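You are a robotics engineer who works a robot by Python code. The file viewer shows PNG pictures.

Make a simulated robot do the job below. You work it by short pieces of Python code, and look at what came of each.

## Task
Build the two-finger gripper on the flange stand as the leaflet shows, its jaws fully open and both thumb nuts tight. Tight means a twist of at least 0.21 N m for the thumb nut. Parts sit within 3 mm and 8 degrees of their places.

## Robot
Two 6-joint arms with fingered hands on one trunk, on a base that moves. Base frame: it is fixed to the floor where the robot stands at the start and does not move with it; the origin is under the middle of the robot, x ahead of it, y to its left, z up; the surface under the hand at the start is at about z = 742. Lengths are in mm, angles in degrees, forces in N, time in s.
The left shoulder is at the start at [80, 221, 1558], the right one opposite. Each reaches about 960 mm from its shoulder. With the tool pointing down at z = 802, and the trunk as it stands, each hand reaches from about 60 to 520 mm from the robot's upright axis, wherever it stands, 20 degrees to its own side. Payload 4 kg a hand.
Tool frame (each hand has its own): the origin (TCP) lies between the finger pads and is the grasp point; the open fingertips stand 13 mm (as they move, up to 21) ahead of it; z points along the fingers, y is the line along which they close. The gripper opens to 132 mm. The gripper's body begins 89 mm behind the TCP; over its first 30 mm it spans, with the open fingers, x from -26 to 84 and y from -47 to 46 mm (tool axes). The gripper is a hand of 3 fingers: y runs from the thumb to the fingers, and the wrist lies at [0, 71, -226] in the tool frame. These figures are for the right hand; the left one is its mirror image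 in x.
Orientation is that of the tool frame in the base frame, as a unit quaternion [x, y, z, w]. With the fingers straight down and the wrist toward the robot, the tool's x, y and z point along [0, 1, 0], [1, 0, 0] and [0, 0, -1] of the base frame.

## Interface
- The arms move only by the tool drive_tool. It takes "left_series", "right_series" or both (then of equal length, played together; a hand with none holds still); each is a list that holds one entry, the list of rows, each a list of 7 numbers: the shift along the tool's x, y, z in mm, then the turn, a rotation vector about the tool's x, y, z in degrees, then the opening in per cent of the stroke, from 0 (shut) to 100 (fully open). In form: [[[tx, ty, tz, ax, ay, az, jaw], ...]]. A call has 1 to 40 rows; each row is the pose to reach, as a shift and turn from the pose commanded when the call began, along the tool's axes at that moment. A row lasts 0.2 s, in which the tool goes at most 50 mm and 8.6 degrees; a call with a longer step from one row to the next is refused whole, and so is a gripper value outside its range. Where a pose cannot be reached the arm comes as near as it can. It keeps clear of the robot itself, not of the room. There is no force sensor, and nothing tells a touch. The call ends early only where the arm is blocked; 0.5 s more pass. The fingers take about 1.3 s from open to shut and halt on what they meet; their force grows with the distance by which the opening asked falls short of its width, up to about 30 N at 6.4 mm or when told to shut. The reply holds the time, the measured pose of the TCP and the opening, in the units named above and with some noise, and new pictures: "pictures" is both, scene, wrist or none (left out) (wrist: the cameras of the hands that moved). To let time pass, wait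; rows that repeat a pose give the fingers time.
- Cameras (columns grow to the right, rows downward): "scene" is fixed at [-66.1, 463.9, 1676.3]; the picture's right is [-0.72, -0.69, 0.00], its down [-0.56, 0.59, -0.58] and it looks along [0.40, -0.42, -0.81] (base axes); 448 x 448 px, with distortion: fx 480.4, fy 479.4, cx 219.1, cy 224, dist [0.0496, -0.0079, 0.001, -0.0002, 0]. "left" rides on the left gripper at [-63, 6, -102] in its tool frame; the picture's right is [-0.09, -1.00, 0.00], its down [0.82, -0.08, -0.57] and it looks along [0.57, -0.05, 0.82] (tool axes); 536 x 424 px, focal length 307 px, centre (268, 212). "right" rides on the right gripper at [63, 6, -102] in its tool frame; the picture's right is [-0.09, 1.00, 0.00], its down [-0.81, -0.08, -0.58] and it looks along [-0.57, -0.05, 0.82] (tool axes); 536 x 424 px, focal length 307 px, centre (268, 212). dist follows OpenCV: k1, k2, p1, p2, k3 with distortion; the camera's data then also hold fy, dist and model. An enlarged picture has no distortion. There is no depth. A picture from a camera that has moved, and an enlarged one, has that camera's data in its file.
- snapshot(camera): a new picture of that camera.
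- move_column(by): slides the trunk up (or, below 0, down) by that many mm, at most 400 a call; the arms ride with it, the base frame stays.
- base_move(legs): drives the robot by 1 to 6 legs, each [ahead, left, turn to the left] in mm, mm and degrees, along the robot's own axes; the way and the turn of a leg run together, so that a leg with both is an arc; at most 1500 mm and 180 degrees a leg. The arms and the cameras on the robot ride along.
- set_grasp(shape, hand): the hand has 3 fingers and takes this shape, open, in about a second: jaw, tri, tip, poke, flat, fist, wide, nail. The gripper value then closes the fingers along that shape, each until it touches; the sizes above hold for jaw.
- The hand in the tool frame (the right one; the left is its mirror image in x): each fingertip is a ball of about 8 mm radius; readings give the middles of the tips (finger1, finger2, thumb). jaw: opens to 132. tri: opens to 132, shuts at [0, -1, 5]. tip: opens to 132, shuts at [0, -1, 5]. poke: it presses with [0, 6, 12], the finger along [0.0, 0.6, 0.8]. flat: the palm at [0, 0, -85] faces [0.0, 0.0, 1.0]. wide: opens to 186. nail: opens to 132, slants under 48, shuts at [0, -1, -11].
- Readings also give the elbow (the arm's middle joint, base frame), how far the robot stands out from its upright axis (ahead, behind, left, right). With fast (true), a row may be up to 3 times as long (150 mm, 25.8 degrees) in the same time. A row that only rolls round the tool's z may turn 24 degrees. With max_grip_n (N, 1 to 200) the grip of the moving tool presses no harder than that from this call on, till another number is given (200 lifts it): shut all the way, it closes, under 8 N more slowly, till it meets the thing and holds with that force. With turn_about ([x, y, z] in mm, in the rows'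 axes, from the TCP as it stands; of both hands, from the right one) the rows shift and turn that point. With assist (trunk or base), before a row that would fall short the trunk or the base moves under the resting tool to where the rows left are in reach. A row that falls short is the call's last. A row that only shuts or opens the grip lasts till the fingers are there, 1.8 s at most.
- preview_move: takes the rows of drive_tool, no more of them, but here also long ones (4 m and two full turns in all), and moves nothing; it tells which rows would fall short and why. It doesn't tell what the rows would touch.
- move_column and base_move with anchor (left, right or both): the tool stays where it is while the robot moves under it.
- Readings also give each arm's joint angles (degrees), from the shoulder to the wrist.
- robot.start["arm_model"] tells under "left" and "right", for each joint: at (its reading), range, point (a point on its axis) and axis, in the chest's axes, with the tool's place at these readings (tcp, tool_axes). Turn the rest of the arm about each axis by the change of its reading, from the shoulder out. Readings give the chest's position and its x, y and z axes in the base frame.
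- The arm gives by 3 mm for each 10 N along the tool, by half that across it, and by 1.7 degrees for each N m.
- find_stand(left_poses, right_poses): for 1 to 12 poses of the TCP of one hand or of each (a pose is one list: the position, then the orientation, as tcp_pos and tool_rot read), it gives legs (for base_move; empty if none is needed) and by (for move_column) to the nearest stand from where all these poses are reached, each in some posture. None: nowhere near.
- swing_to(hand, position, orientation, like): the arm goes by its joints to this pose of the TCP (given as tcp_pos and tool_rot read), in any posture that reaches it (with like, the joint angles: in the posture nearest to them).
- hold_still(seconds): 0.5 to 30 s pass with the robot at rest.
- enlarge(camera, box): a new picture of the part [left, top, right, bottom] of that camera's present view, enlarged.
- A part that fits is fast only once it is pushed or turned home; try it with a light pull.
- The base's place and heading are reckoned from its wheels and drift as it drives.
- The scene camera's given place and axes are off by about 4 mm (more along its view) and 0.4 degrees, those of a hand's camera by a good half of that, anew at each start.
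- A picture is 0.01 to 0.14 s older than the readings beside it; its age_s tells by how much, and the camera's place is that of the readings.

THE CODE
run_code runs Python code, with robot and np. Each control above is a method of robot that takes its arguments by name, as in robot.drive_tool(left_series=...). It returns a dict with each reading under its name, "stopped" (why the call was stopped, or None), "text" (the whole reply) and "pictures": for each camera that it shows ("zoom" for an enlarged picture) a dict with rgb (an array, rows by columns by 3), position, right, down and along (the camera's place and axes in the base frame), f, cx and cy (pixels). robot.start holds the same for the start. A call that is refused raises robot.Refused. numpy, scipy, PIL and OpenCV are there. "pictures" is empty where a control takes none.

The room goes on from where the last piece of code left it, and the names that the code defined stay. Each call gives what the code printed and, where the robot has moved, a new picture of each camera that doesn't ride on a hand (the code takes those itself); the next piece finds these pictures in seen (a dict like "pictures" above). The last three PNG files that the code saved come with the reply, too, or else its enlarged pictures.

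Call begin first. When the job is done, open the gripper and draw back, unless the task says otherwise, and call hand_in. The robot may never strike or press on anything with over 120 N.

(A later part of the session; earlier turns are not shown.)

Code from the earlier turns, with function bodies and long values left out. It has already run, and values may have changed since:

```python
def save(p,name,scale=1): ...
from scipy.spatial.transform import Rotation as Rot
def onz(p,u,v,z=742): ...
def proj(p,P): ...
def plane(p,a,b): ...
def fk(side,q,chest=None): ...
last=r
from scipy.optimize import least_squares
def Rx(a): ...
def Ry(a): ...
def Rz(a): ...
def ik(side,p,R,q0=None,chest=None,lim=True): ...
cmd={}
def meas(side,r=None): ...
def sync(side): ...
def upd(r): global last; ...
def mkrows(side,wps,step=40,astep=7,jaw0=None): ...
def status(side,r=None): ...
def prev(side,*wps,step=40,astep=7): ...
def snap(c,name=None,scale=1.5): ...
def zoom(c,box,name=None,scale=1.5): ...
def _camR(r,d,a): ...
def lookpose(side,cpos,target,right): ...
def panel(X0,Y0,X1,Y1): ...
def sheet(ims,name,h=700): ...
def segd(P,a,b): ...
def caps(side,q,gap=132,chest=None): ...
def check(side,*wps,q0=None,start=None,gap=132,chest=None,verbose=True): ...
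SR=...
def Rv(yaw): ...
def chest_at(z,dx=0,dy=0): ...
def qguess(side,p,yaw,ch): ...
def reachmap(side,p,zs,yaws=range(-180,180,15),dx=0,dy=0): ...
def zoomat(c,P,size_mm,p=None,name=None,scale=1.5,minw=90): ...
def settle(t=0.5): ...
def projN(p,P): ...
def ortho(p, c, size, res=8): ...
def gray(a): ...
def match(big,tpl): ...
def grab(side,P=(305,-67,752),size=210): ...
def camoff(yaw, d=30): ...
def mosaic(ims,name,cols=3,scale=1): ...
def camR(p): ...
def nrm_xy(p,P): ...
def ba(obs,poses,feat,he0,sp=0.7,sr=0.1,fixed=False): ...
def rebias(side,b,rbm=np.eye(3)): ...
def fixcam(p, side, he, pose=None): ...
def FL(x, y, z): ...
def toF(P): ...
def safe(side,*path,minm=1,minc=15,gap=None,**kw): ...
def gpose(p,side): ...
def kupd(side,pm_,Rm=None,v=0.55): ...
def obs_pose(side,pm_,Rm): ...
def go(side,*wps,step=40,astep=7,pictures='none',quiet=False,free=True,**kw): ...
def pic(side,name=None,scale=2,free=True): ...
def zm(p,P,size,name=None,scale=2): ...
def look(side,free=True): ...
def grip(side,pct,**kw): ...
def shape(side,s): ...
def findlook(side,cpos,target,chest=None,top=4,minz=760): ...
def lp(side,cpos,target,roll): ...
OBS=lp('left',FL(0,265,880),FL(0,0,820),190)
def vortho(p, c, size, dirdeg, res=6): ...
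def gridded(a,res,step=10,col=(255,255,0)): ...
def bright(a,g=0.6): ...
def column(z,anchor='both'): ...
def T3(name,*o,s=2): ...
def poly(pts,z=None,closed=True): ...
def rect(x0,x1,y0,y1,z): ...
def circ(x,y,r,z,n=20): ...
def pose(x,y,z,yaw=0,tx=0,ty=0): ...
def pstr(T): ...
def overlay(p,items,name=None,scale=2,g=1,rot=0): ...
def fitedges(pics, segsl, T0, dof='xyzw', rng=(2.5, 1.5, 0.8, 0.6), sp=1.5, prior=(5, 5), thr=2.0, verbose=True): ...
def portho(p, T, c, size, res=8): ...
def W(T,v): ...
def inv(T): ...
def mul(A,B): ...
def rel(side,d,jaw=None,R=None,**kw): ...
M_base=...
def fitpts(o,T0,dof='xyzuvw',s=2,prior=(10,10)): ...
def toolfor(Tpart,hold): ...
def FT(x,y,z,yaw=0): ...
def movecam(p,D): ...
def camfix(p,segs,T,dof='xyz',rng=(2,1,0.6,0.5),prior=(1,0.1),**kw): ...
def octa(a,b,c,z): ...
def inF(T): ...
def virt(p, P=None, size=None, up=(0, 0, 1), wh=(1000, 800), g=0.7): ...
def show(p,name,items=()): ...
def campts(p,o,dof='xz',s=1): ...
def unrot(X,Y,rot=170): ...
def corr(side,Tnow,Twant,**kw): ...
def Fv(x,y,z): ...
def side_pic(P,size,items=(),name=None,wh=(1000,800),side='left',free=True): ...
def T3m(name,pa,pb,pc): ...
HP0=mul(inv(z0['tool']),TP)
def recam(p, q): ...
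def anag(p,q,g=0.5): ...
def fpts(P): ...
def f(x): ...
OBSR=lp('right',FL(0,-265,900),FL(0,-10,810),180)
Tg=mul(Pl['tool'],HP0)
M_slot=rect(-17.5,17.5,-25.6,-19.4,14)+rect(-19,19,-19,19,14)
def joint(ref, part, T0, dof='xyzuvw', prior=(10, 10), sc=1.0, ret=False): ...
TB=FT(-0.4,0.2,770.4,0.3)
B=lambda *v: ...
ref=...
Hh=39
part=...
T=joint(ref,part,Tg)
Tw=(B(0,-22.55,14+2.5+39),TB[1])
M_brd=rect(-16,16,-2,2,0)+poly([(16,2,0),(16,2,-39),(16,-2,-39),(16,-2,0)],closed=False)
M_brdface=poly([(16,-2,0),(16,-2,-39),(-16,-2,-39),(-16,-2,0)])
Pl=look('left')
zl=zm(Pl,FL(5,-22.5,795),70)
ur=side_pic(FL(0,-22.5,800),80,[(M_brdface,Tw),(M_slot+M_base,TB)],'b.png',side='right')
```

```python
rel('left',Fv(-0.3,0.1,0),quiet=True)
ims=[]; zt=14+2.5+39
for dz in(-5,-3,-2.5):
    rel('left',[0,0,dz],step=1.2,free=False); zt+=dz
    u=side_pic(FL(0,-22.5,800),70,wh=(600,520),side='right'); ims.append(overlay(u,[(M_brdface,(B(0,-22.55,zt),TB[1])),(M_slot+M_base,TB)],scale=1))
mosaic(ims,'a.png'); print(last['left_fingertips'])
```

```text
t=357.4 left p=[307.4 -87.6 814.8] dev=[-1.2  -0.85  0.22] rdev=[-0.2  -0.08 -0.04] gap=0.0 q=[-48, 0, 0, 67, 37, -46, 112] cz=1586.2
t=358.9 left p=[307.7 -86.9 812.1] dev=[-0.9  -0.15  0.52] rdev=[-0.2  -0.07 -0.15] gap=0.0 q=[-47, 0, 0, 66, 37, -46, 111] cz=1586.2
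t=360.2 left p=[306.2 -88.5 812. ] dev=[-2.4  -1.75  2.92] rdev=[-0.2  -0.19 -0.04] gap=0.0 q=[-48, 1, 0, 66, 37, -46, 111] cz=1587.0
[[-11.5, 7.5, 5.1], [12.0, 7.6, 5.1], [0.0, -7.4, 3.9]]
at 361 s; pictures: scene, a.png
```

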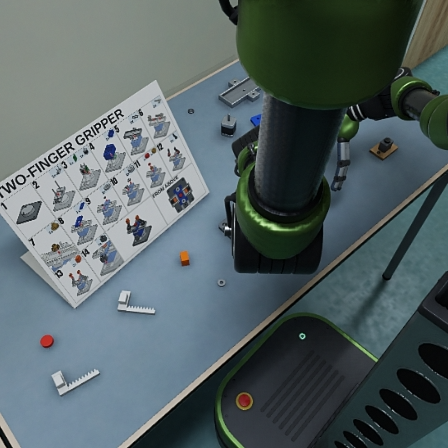

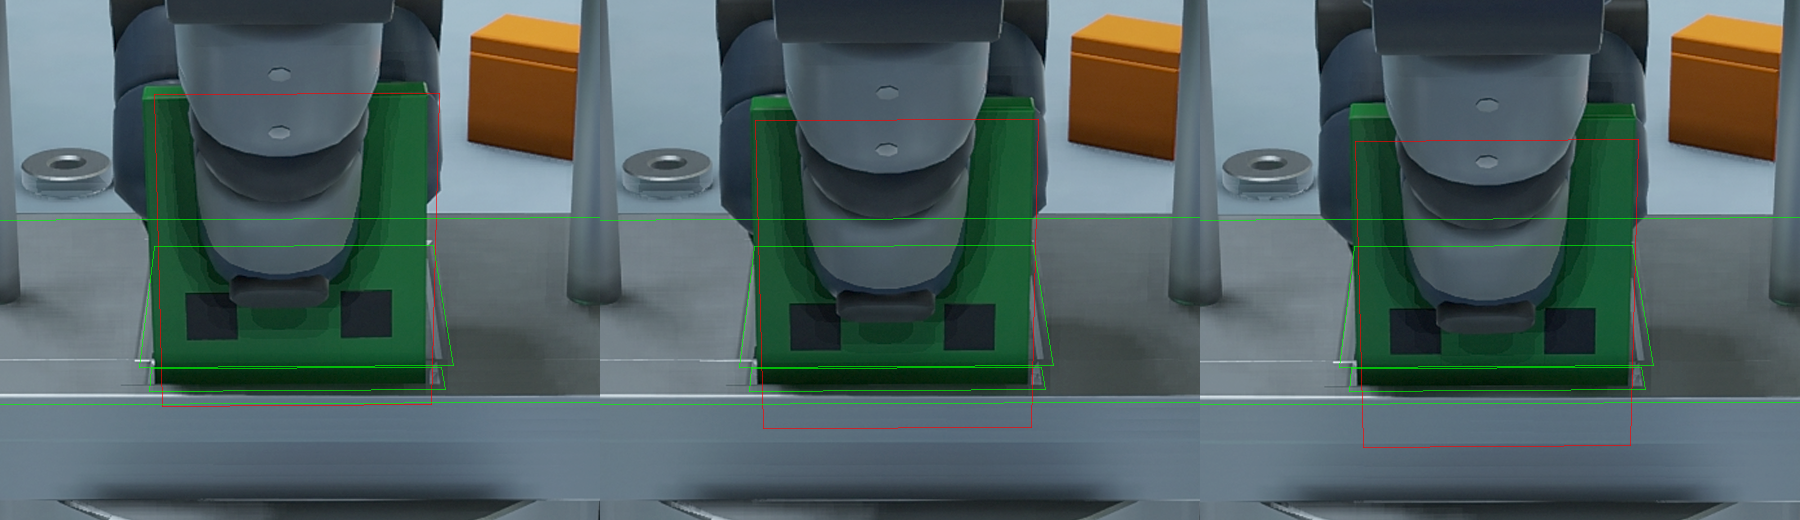

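```python
grip('left',0,max_grip_n=22)
ims=[]
for dz in(-2,-3,7,2.5):
    rel('left',[0,0,dz],step=1.2,free=False); zt+=dz
    u=side_pic(FL(0,-22.5,800),60,wh=(460,500),side='right'); ims.append(overlay(u,[(M_brdface,(B(0,-22.55,47),TB[1])),(M_slot+M_base,TB)],scale=1))
mosaic(ims,'a.png',4); print(last['left_fingertips'])
```

```text
grip 0 gap 0.8 [[-11.5, 7.5, 5.1], [12.0, 7.6, 5.1], [-0.5, -7.3, 3.0]] 
t=361.9 left p=[307.9 -88.  811.6] dev=[-0.7  -1.25  4.52] rdev=[-0.2  -0.07 -0.15] gap=0.5 q=[-47, 1, 0, 65, 38, -46, 111] cz=1587.0
t=363.1 left p=[307.3 -87.8 810.7] dev=[-1.3  -1.05  6.62] rdev=[-0.32 -0.19 -0.04] gap=0.6 q=[-47, 1, 0, 65, 38, -46, 111] cz=1587.0
t=364.9 left p=[307.1 -87.8 811.7] dev=[-1.5  -1.05  0.62] rdev=[-0.2  -0.19 -0.16] gap=0.1 q=[-47, 0, 0, 66, 37, -46, 111] cz=1586.7
t=366.5 left p=[306.6 -86.2 814.9] dev=[-2.    0.55  1.32] rdev=[-0.08 -0.08 -0.15] gap=0.1 q=[-48, 0, 0, 67, 37, -46, 112] cz=1586.9
[[-11.5, 7.5, 5.1], [12.3, 6.9, 5.1], [0.1, -8.5, 5.5]]
at 367 s; pictures: scene, a.png
```

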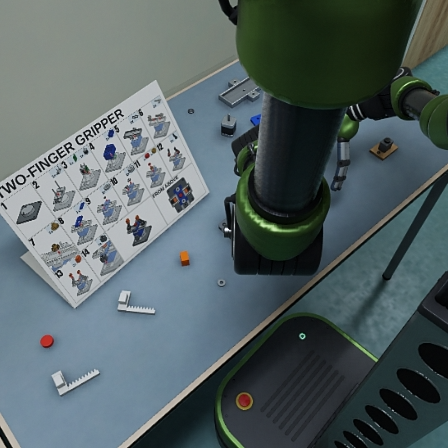

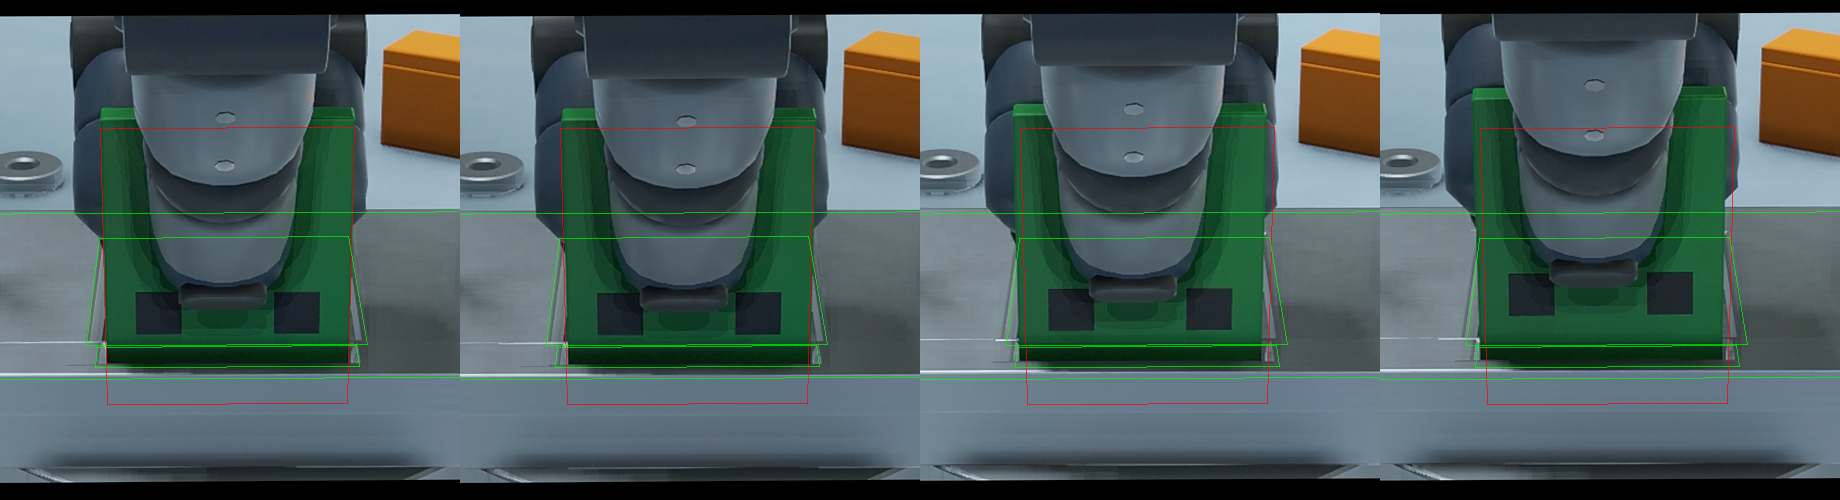

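```python
rel('left',[0,0,-5],step=1.5,free=False)
grip('left',18)
rel('left',[0,0,25],step=8,quiet=True); rel('left',[0,0,70],step=30,quiet=True)
u=side_pic(FL(0,-22.5,800),110,[(M_brdface,(B(0,-22.55,47),TB[1])),(M_slot+M_base,TB)],'a.png',side='right')
r=safe('left',([335,60,920],Rv(110),100),(OBS[0]+[0,20,40],OBS[1]),OBS)
r=safe('right',([330,-250,900],Rv(-130)),([450,-260,900],Rv(-120)))
r=column(1420)
r=safe('right',([588.6,-257.2,850],Rv(-156.7),42))
Pr=look('right'); z=zm(Pr,[588.6,-257.2,780],90)
M_mot=octa(17.1,17.1,3.6,44)+circ(0,0,2.2,68,10)
Tm=pose(588.6,-257.2,741.5,23.3); overlay(z,[(M_mot,Tm)],'b.png',g=.7);
```

```text
t=368.1 left p=[307.9 -87.5 811.4] dev=[-0.7  -0.75  2.82] rdev=[-0.09 -0.19 -0.16] gap=0.1 q=[-48, 1, 0, 66, 37, -46, 111] cz=1587.2
 grip 18 gap 24.6 [[-12.4, 18.7, 4.3], [12.0, 20.2, 5.1], [-0.3, -20.8, 3.3]] 
t=375.7 left p=[321.9  86.  847.1] dev=[-3.81  1.87 -0.52] rdev=[-0.02  0.38  0.04] gap=131.6 q=[11, -20, 0, 76, 86, -49, 110] cz=1587.2
t=379.6 right p=[ 447.  -258.9  898.5] dev=[-3.   1.1 -1.5] rdev=[ 0.17  0.19 -0.13] gap=131.5 q=[17, -4, 0, 86, 40, -75, 95] cz=1587.2
column [1.0, 0.0, 1419.7] None []
t=383.2 left p=[321.8  84.  849.1] dev=[-3.91 -0.13  1.48] rdev=[-0.12  0.07  0.14] gap=131.6 q=[11, -32, 0, 114, 66, -56, 142] cz=1419.7
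t=383.2 right p=[ 447.4 -258.9  899.2] dev=[-2.6  1.1 -0.8] rdev=[ 0.14  0.08 -0.27] gap=131.5 q=[17, -4, 0, 114, 39, -97, 113] cz=1419.7
t=385.1 right p=[ 588.4 -257.4  851.8] dev=[-0.2 -0.2  1.8] rdev=[ 0.16  0.03 -0.2 ] gap=49.4 q=[8, 10, 0, 90, 22, -66, 146] cz=1419.7
at 386 s; pictures: scene, a.png, b.png
```

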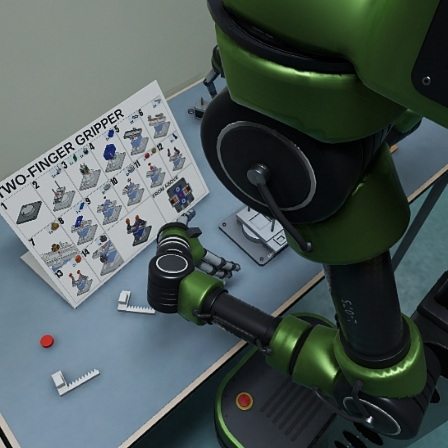

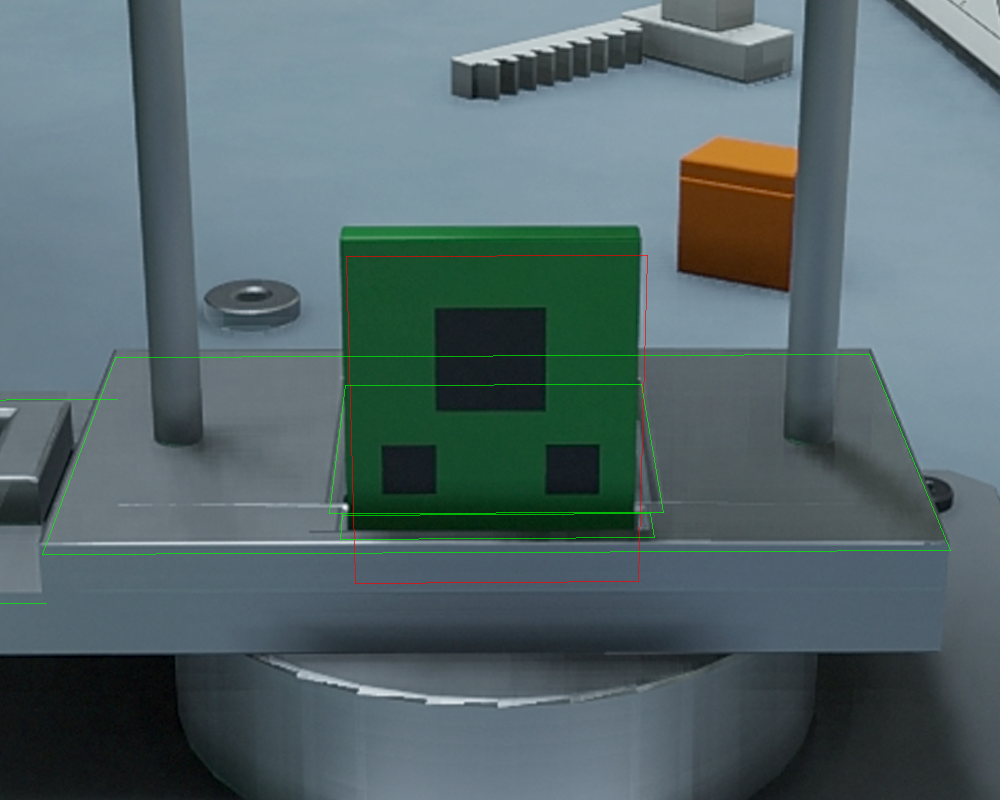

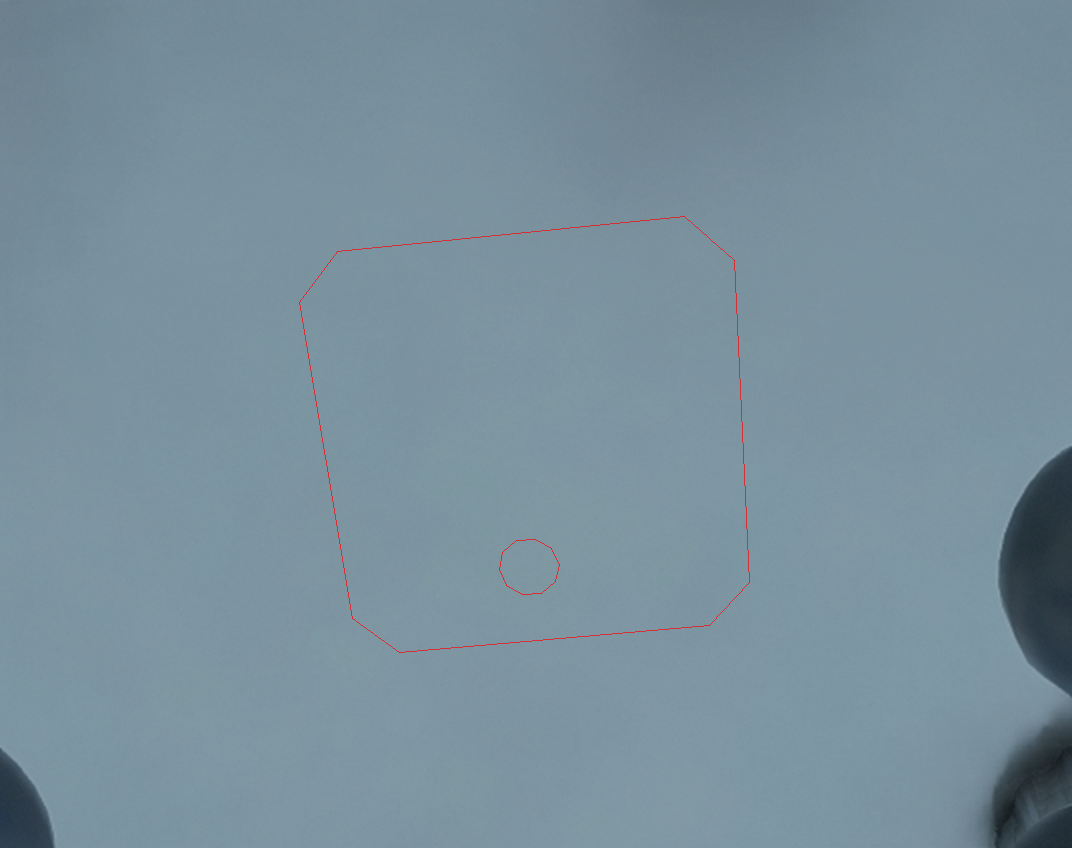

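```python
overlay(Pr,[(M_mot,Tm)],'a.png',g=.8); print(Pr['position'],z['position'],z['cx'],z['cy'],z['f']); print(last['text'])
zz=zoomat('scene',[590,-257,760],350,name='b.png',scale=2)
```

```text
[ 604.9  -316.81  952.27] [ 604.9  -316.81  952.27] 281.7 506.1 1048.3
time: 385.9
left_tcp_pos: [322.6, 84.3, 848.3]
left_tool_rot: [-0.559, 0.742, -0.308, -0.203]
left_finger_gap: 131.6
left_shape: jaw
left_fingertips: [[-11.4, 73.2, 5.3], [12.0, 74.2, 4.6], [0.0, -74.8, 3.5]]
left_joint angles: [10.7, -31.9, 0.0, 113.9, 66.2, -55.3, 142.1]
left_elbow: [-83.9, 191.0, 1082.4]
right_tcp_pos: [588.5, -257.5, 851.6]
right_tool_rot: [0.835, -0.551, -0.001, -0.001]
right_finger_gap: 55.0
right_shape: jaw
right_fingertips: [[11.9, 36.2, 5.1], [-11.8, 36.4, 6.3], [-0.2, -37.3, 3.7]]
right_joint angles: [8.3, 10.1, 0.0, 89.5, 21.8, -65.5, 145.6]
right_elbow: [181.8, -236.4, 1056.1]
trunk travel left (down, up): [-672.0, 168.0]
robot x, y, heading: [0.0, -2.9, 0.1]
stands out: [659.0, 290.0, 317.0, 346.0]
chest position: [2.4, -1.3, 1419.7]
chest axes: [[1.0, 0.0, -0.0013], [0.0, 1.0, 0.0002], [0.0013, -0.0002, 1.0]]
at 386 s; pictures: a.png, b.png
```

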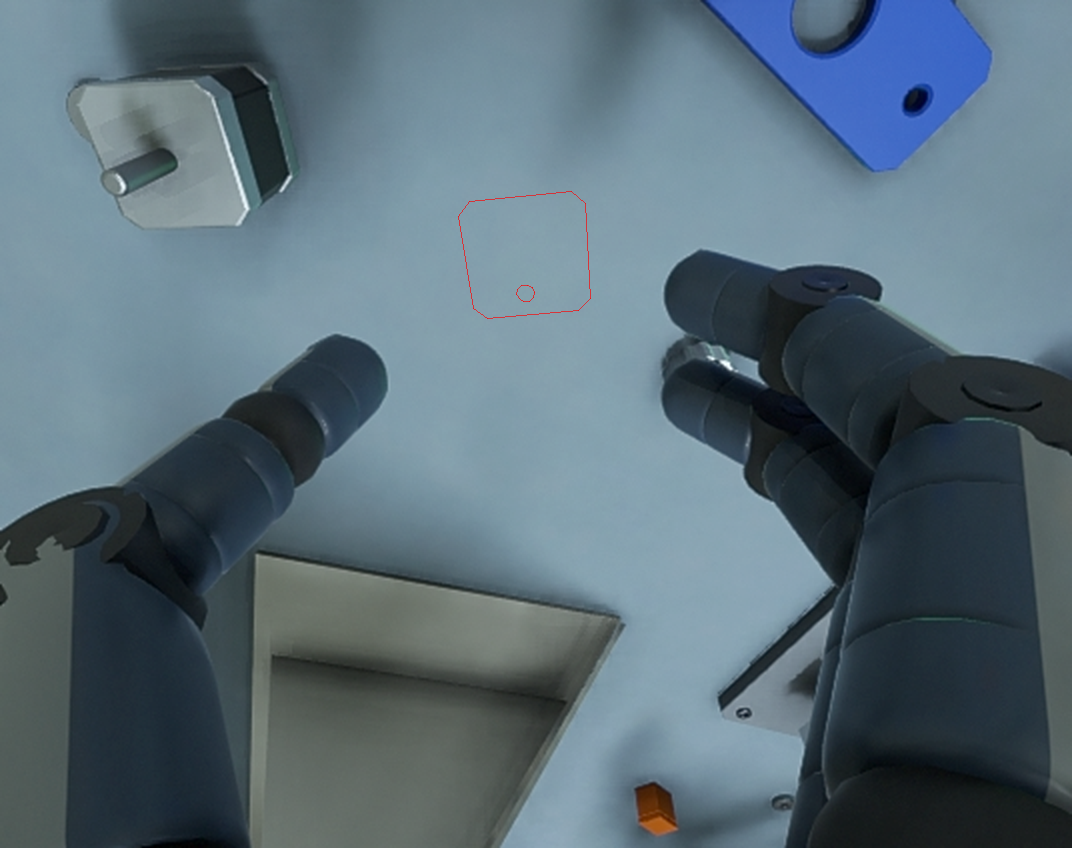

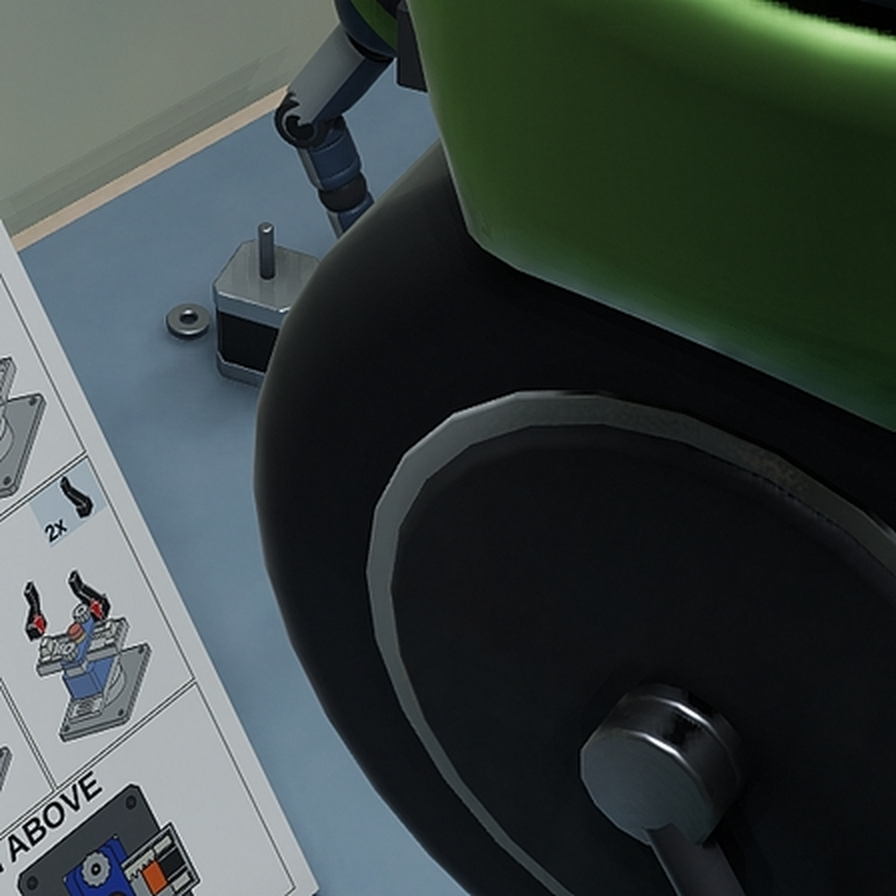

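```python
print('motor',onz(Pr,116/2,183/2,809.5),onz(Pr,170/2,160/2,785.5),'edge',onz(Pr,135/2,226/2,785.5),onz(Pr,240/2,225/2,785.5))
r=safe('right',([590,-260,900],Rv(-150),100))
r=column(1370)
pp,RR_=lookpose('right',np.array([610,-320,1050.]),[610,-320,742],[0,-1,0])
r=safe('right',(pp,RR_)); SV=look('right'); save(SV,'a.png',2)
for n,P_ in dict(nut=(512,-222,755),plate=(530,-338,748),gear=(492,-470,755),rail=(678,-412,758),washer=(726,-247,745),pad=(575,-540,760)).items(): print(n,proj(SV,P_)*2,proj(SR,P_)*2)
```

```text
motor [ 683.69 -254.44  809.5 ] [ 683.37 -254.23  785.5 ] edge [ 692.84 -233.52  785.5 ] [ 665.67 -242.51  785.5 ]
t=386.9 right p=[ 589.5 -262.   900. ] dev=[-0.5 -2.   0. ] rdev=[ 0.2  -0.11 -0.1 ] gap=130.2 q=[10, 12, 0, 95, 25, -76, 141] cz=1419.7
column [2.7, -0.2, 1370.2] None []
t=388.8 left p=[322.8  84.4 848.2] dev=[ 0.69  0.39 -0.78] rdev=[-0.1   0.06  0.12] gap=131.6 q=[11, -33, 0, 123, 62, -59, 150] cz=1370.3
t=388.8 right p=[ 590.7 -262.8  900.7] dev=[ 0.7 -2.8  0.7] rdev=[ 0.2  -0.11 -0.1 ] gap=131.7 q=[10, 14, 0, 101, 25, -83, 144] cz=1370.3
t=391.6 right p=[ 616.6 -318.2  929.6] dev=[-0.46  1.37 -0.57] rdev=[-0.02 -0.01 -0.05] gap=131.7 q=[22, 12, 0, 102, 49, -99, 64] cz=1370.3
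nut [327.17 627.14] [285.39 439.18]
plate [569.46 585.04] [512.33 404.58]
gear [846.81 667.89] [769.47 478.33]
rail [726.3  277.37] [657.24 112.8 ]
washer [384.4 187.2] [340.9   34.82]
pad [1000.36  494.91] [911.82 314.65]
at 392 s; pictures: scene, a.png
```

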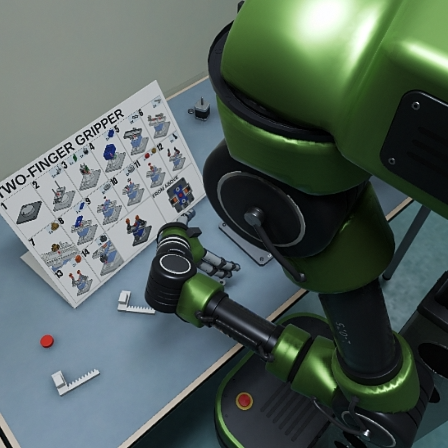

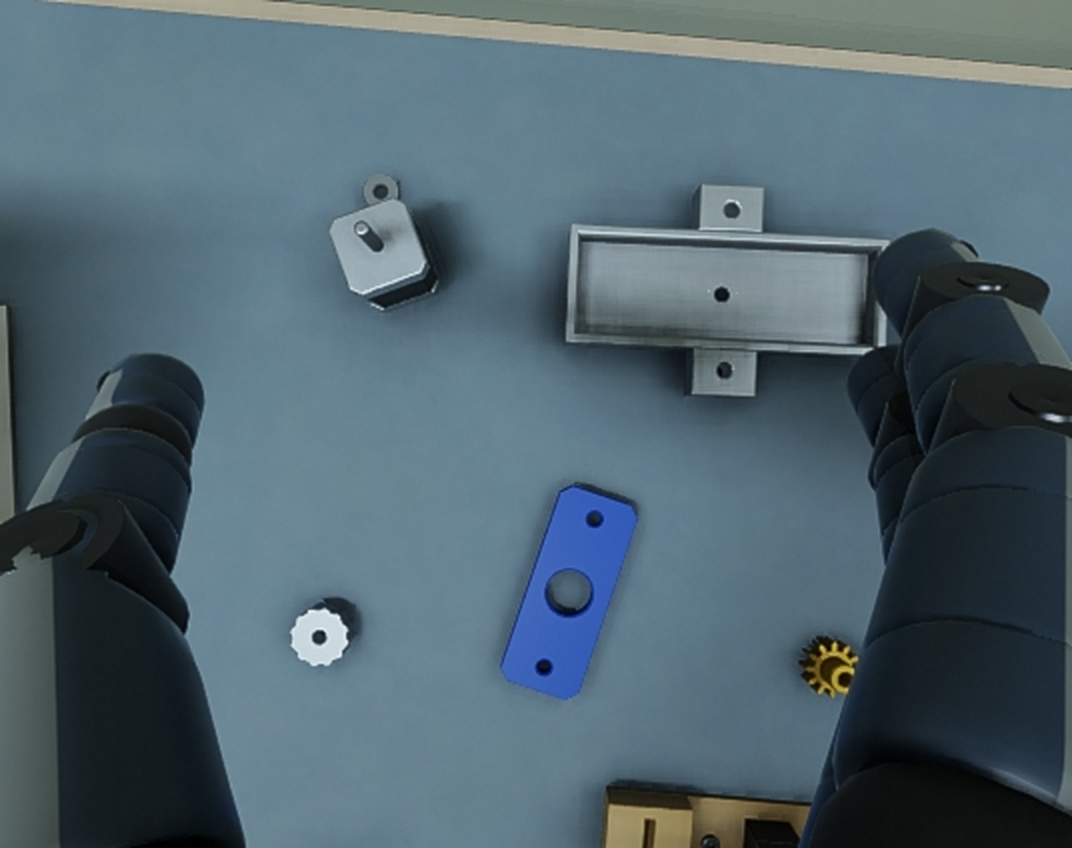

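```python
Tm=pose(683.5,-254.3,741.5,18.5)
Tm=fitedges([zm(SV,[683.5,-254.3,780],90)],M_mot,Tm,'xyw')
yw=np.degrees(np.arctan2(Tm[1][1,0],Tm[1][0,0]))
def Rg(yaw,w): return Rv(yaw)@Rx(-np.degrees(1.7/(w+12)))
r=safe('right',([640,-270,890],Rv(-130),45),(W(Tm,(0,0,95)),Rg(yw-180,35),42))
Pr=look('right'); z=zm(Pr,W(Tm,(0,0,40)),90)
T=fitedges([z],M_mot,Tm,'xyzw',prior=(2,3)); overlay(z,[(M_mot+octa(17.5,17.5,3.8,0),T)],'a.png',g=.7); print('tcp in part',mul(inv(T),Pr['tool'])[0])
```

```text
fit [ 684.62 -253.85  741.5 ] yaw 20.09 tilt(x,y) -0.00,0.00 inliers ['75%']
t=395.9 right p=[ 683.8 -254.   836.8] dev=[-0.82 -0.15  0.3 ] rdev=[-0.01 -0.18 -0.13] gap=55.8 q=[6, 27, 0, 72, 17, -64, 152] cz=1370.3
fit [ 683.52 -252.89  739.53] yaw 20.21 tilt(x,y) -0.00,0.00 inliers ['91%']
tcp in part [ 0.32 -1.78 96.56]
at 396 s; pictures: scene, a.png
```

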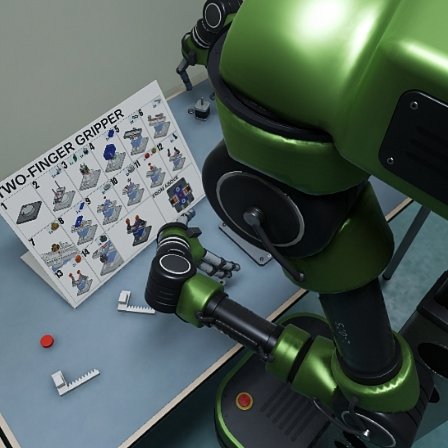

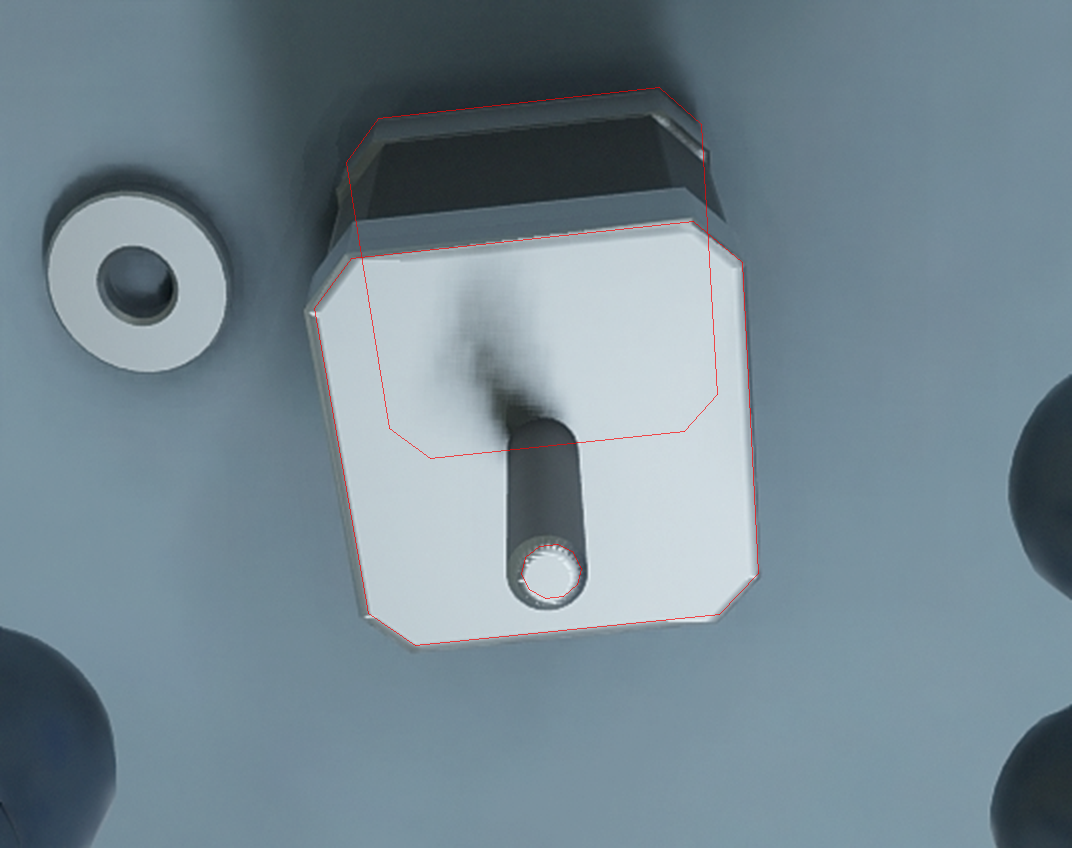

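```python
z1=z; T1=T
go('right',(W(T,(0,0.8,0))*[1,1,0]+[0,0,796],None),step=15)
Pr=look('right'); z2=zm(Pr,W(T,(0,0,44)),70)
for w in (16.8,17.0,17.2):
    Mm=octa(w,w,3.5,44)+circ(0,0,2.2,68,10)
    a_=fitedges([z1],Mm,T1,'xyzw',rng=(1,.5,.4),prior=(5,3)); b_=fitedges([z2],Mm,T1,'xyzw',prior=(5,3))
overlay(z2,[(Mm,b_)],'a.png',g=.8);
```

```text
t=397.5 right p=[ 682.7 -251.8  796.7] dev=[-0.54  0.34  0.7 ] rdev=[ 0.02  0.1  -0.12] gap=55.8 q=[6, 27, 0, 65, 18, -58, 150] cz=1370.3
fit [ 683.81 -253.92  742.2 ] yaw 20.22 tilt(x,y) -0.00,0.00 inliers ['93%']
fit [ 684.4  -254.33  741.63] yaw 20.06 tilt(x,y) -0.00,0.00 inliers ['84%']
fit [ 683.62 -253.22  740.38] yaw 20.25 tilt(x,y) -0.00,0.00 inliers ['95%']
fit [ 684.23 -253.68  740.28] yaw 20.07 tilt(x,y) -0.00,0.00 inliers ['82%']
fit [ 683.43 -252.56  738.62] yaw 20.30 tilt(x,y) -0.00,0.00 inliers ['91%']
fit [ 684.04 -253.    738.94] yaw 20.07 tilt(x,y) -0.00,0.00 inliers ['79%']
at 398 s; pictures: scene, a.png
```

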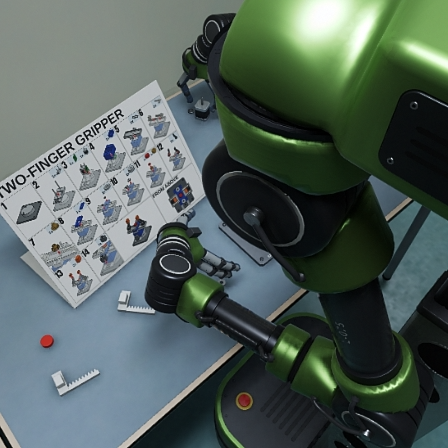

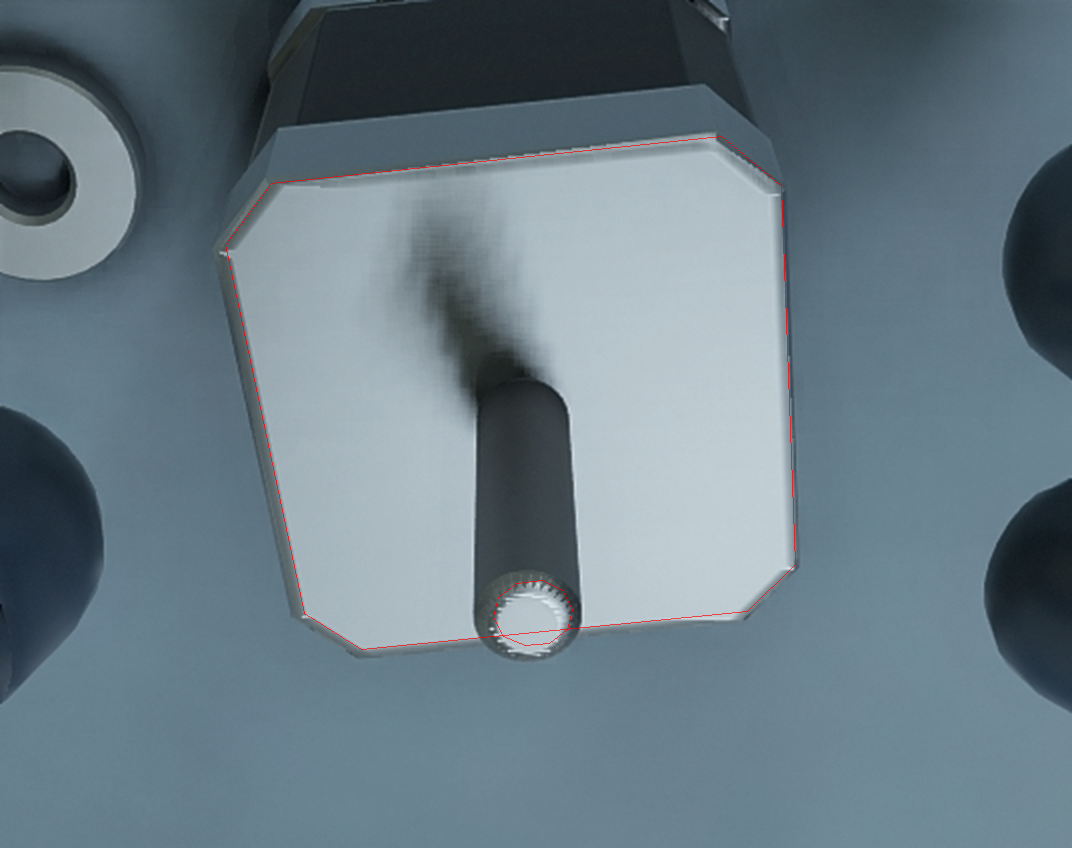

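```python
M_mot=octa(17,17,3.5,43)+circ(0,0,2.2,67,10)
Tm=pose(684.2,-253.7,741.3,20.1)
go('right',(W(Tm,(0,0,43.8)),Rg(20.1-180,35)),step=5)
grip('right',0,max_grip_n=25)
Pr=look('right',free=False); z=zm(Pr,W(Tm,(0,0,44)),70); T=fitedges([z],M_mot,Tm,'xyzuvw',prior=(2,1)); print('tcp in part',mul(inv(T),Pr['tool'])[0])
rel('right',[0,0,20],step=6)
Pr=look('right'); z2=zm(Pr,W(Tm,(0,0,64)),70); T=fitedges([z2],M_mot,mul(z2['tool'],mul(inv(z['tool']),T)),'xyzuvw',prior=(2,1)); print('tcp in part',mul(inv(T),Pr['tool'])[0])
HM=mul(inv(z2['tool']),T); overlay(z2,[(M_mot,T)],'a.png',g=.8); print(last['right_fingertips'])
```

```text
t=399.0 right p=[ 683.9 -252.   786.3] dev=[-0.3  1.7  1.2] rdev=[ 0.02  0.07 -0.15] gap=55.8 q=[6, 27, 0, 63, 19, -56, 149] cz=1370.3
 grip 0 gap 30.9 [[12.1, 21.9, 5.3], [-12.0, 22.2, 5.0], [-0.6, -24.1, 3.8]] 
fit [ 686.1  -254.28  741.4 ] yaw 20.30 tilt(x,y) 1.07,-1.69 inliers ['76%']
tcp in part [ 0.27  0.62 43.63]
t=403.0 right p=[ 683.4 -251.4  805.6] dev=[-0.73  1.91  0.22] rdev=[0.02 0.06 0.03] gap=30.9 q=[6, 26, 0, 67, 18, -60, 150] cz=1370.0
fit [ 685.3  -253.    761.91] yaw 20.37 tilt(x,y) 0.99,-1.83 inliers ['72%']
tcp in part [ 0.21  0.59 43.74]
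[[12.1, 21.9, 5.3], [-12.0, 22.2, 5.0], [-0.6, -24.1, 3.8]]
at 404 s; pictures: scene, a.png
```

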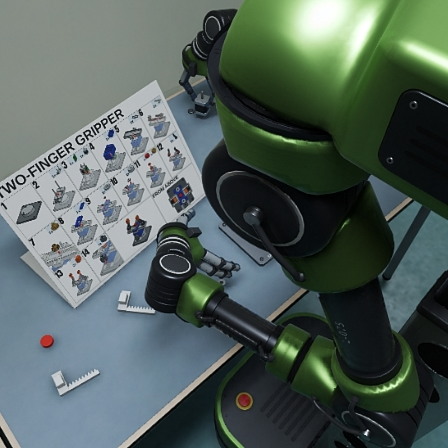

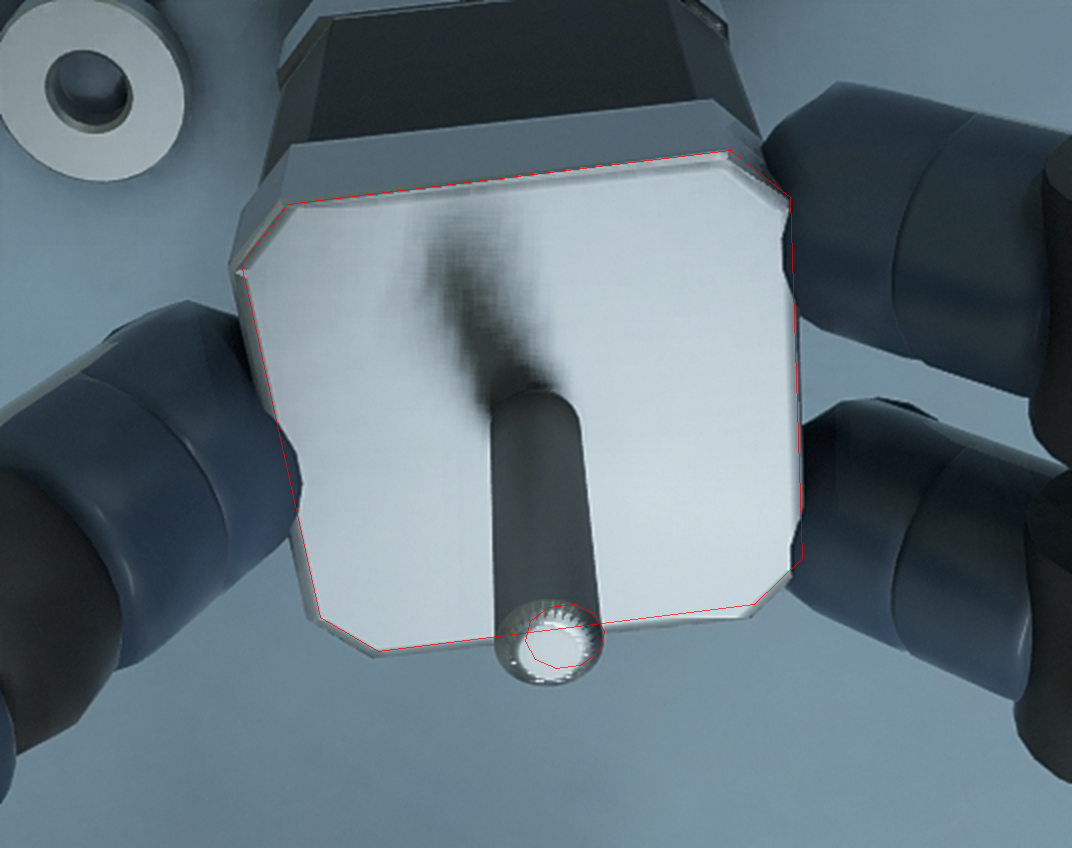

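```python
HM=mul(inv(z['tool']),(z['tool'][0]+[0,0,-43.7],Tm[1]))
r=safe('right',(cmd['right'][0]+[0,0,70],None),([500,-230,900],Rg(-130,35)),step=25,astep=5)
r=column(1585)
Tw=(B(0,0,14+10),TB[1]@Rz(0)); 
HMr=(HM[0],HM[1]@Rz(-90))   # the motor is square: use the face that suits
print(pstr(mul((np.zeros(3),Rg(-95,35)),HMr)))
r=safe('right',([400,-140,920],Rg(-100,35)),(B(0,0,150),Rg(-94.7,35)),(B(0,0,14+10+43.7),Rg(-94.7,35)),step=25,astep=5)
Pr=look('right'); zr=zm(Pr,B(0,0,45),90); Tg=mul(Pr['tool'],HMr); print(inF(Tg))
M_motb=poly([(17.5,13.7,0),(13.7,17.5,0),(-13.7,17.5,0),(-17.5,13.7,0)],closed=False)+poly([(17.5,-13.7,0),(17.5,13.7,0)],closed=False)
overlay(zr,[(M_mot+M_motb,Tg),(M_slot+M_base,TB)],'a.png',g=.7)
ul=side_pic(B(0,0,40),110,[(M_mot+M_motb,Tg),(M_slot+M_base,TB)],'b.png')
```

```text
t=406.8 right p=[ 498.4 -227.2  901.3] dev=[-1.6  2.8  1.3] rdev=[-0.08  0.13 -0.03] gap=30.9 q=[8, 4, 0, 115, 32, -96, 131] cz=1369.6
column [1.1, -0.4, 1584.9] None []
t=411.0 left p=[324.   84.4 848.8] dev=[1.28 0.04 0.51] rdev=[-0.09  0.05  0.1 ] gap=131.6 q=[11, -20, 0, 76, 86, -49, 110] cz=1584.7
t=411.0 right p=[ 496.6 -227.6  900.2] dev=[-3.4  2.4  0.2] rdev=[-0.08  0.13 -0.03] gap=31.2 q=[8, 1, 0, 81, 35, -65, 111] cz=1584.7
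[  0.05  -0.   -43.7 ] yaw -4.93 tilt(x,y) -0.00,-0.06
t=414.7 right p=[313.9 -63.7 837.6] dev=[ 2.98  0.67 -0.5 ] rdev=[-0.11  0.03 -0.  ] gap=31.2 q=[-22, -16, 0, 87, 40, -58, 99] cz=1583.8
F: [  2.02  -0.09 793.71] yaw 0.43 tilt(x,y) -0.04,-0.15
at 416 s; pictures: scene, a.png, b.png
```

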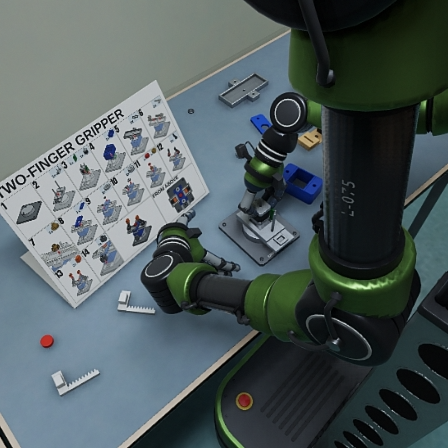

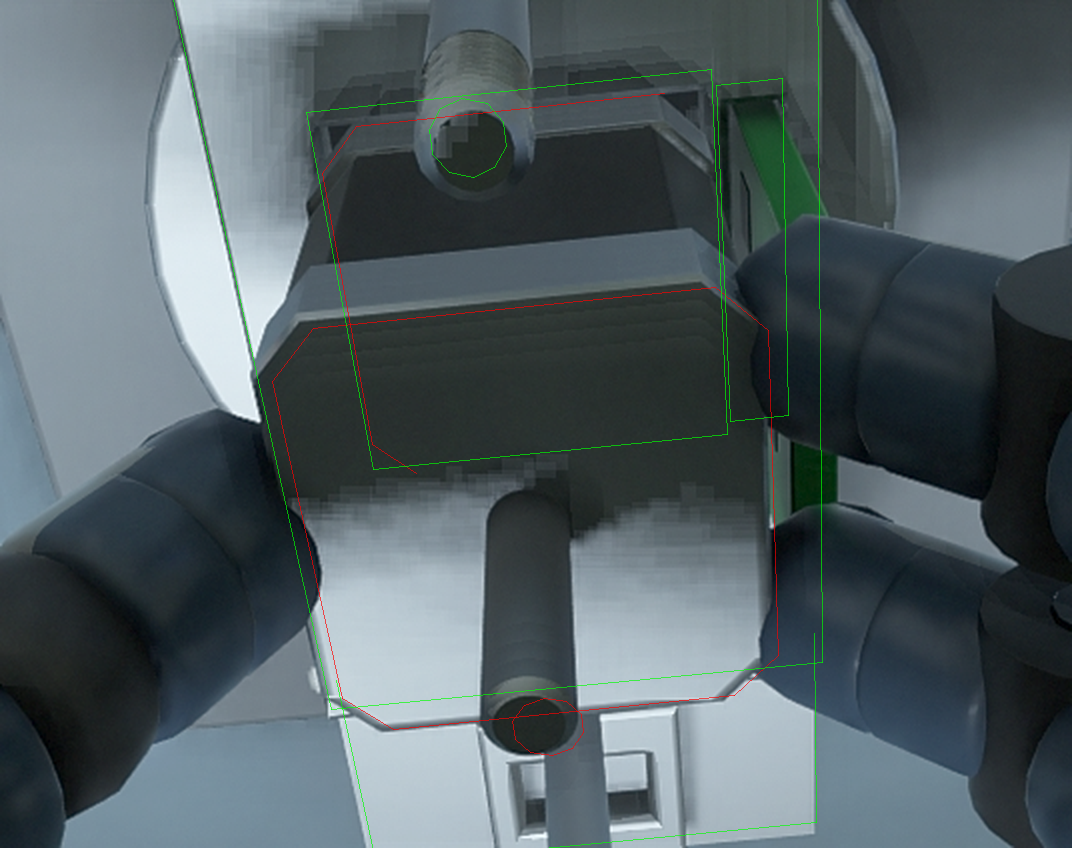

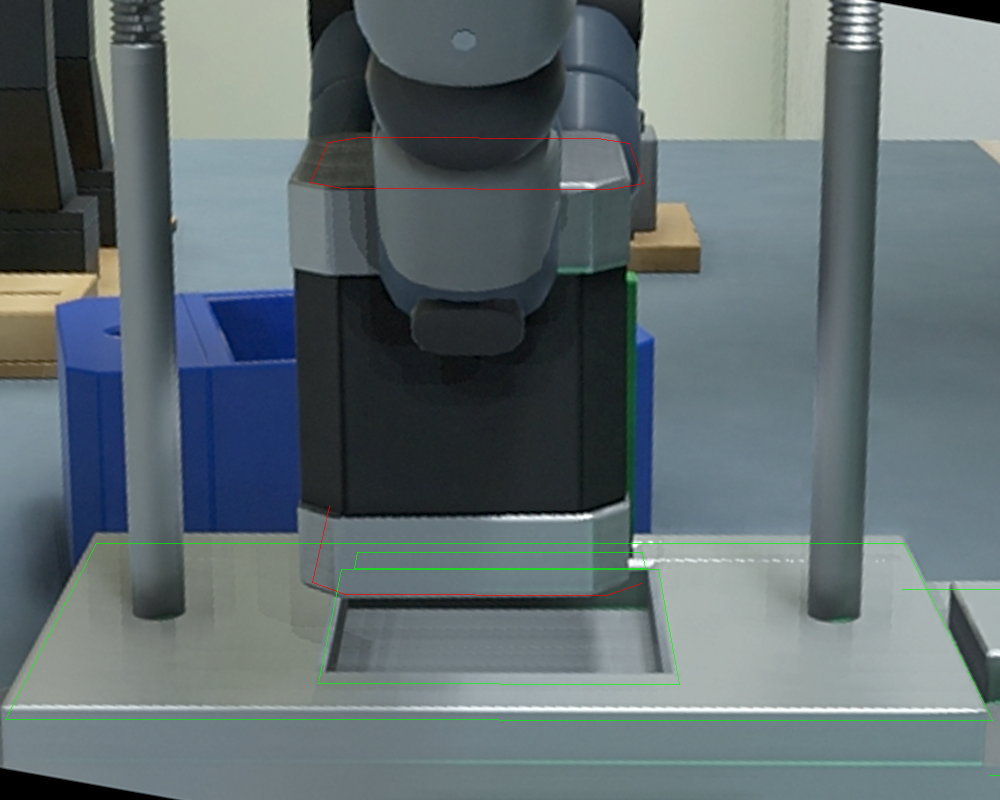

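```python
ref=[(ul,1,B(50,29,14),(3,707)),(ul,1,B(-50,29,14),(988,711)),(ul,1,B(50,-29,14),(93,534)),(ul,1,B(-50,-29,14),(903,538)),(zr,2,B(38,0,90),(475,151)),(zr,2,B(19,-19,14),(710,77)),(zr,2,B(-80,-29,8),(815,833))]
part=[(ul,1,(13.7,17.5,0),(335,596)),(ul,1,(-13.7,17.5,0),(595,597)),(ul,1,(13.5,17,43),(326,187)),(ul,1,(-13.5,17,43),(600,189)),(zr,2,(17,13.5,43),(300,322)),(zr,2,(17,-13.5,43),(700,285)),(zr,2,(-17,13.5,43),(385,729)),(zr,2,(-17,-13.5,43),(722,697)),(zr,2,(0,0,67),(529,723)),(zr,2,(17.5,13.7,0),(352,126)),(zr,2,(17.5,-13.7,0),(660,94))]
T=joint(ref,part,Tg)
Tw=(B(0,0,14+3.5),TB[1]); corr('right',T,Tw,step=2,astep=2)
Pr=look('right'); zr=zm(Pr,B(10,0,30),70)
overlay(zr,[(M_mot+M_motb,Tw),(M_slot+M_base,TB)],'a.png',g=.7)
ul=side_pic(B(0,0,30),80,[(M_mot+M_motb,Tw),(M_slot+M_base,TB)],'b.png')
```

```text
F: [  2.7    0.32 792.9 ] yaw 0.25 tilt(x,y) -0.57,0.14 | cams [[-0.4, -0.1, -1.1], [0.5, -0.2, -0.9]] | res [0.3, 0.1, 0.2, 0.3, 0.5, 0.2, 0.4, 0.1, 0.3, 0.4, 0.2, 0.1, 0.2, 0.4, 0.1, 0.1, 0.1, 0.0]
t=416.7 right p=[309.8 -64.8 833. ] dev=[-0.16  0.3   0.6 ] rdev=[-0.08 -0.01  0.05] gap=31.3 q=[-22, -16, 0, 86, 41, -58, 98] cz=1583.8
at 418 s; pictures: scene, a.png, b.png
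```

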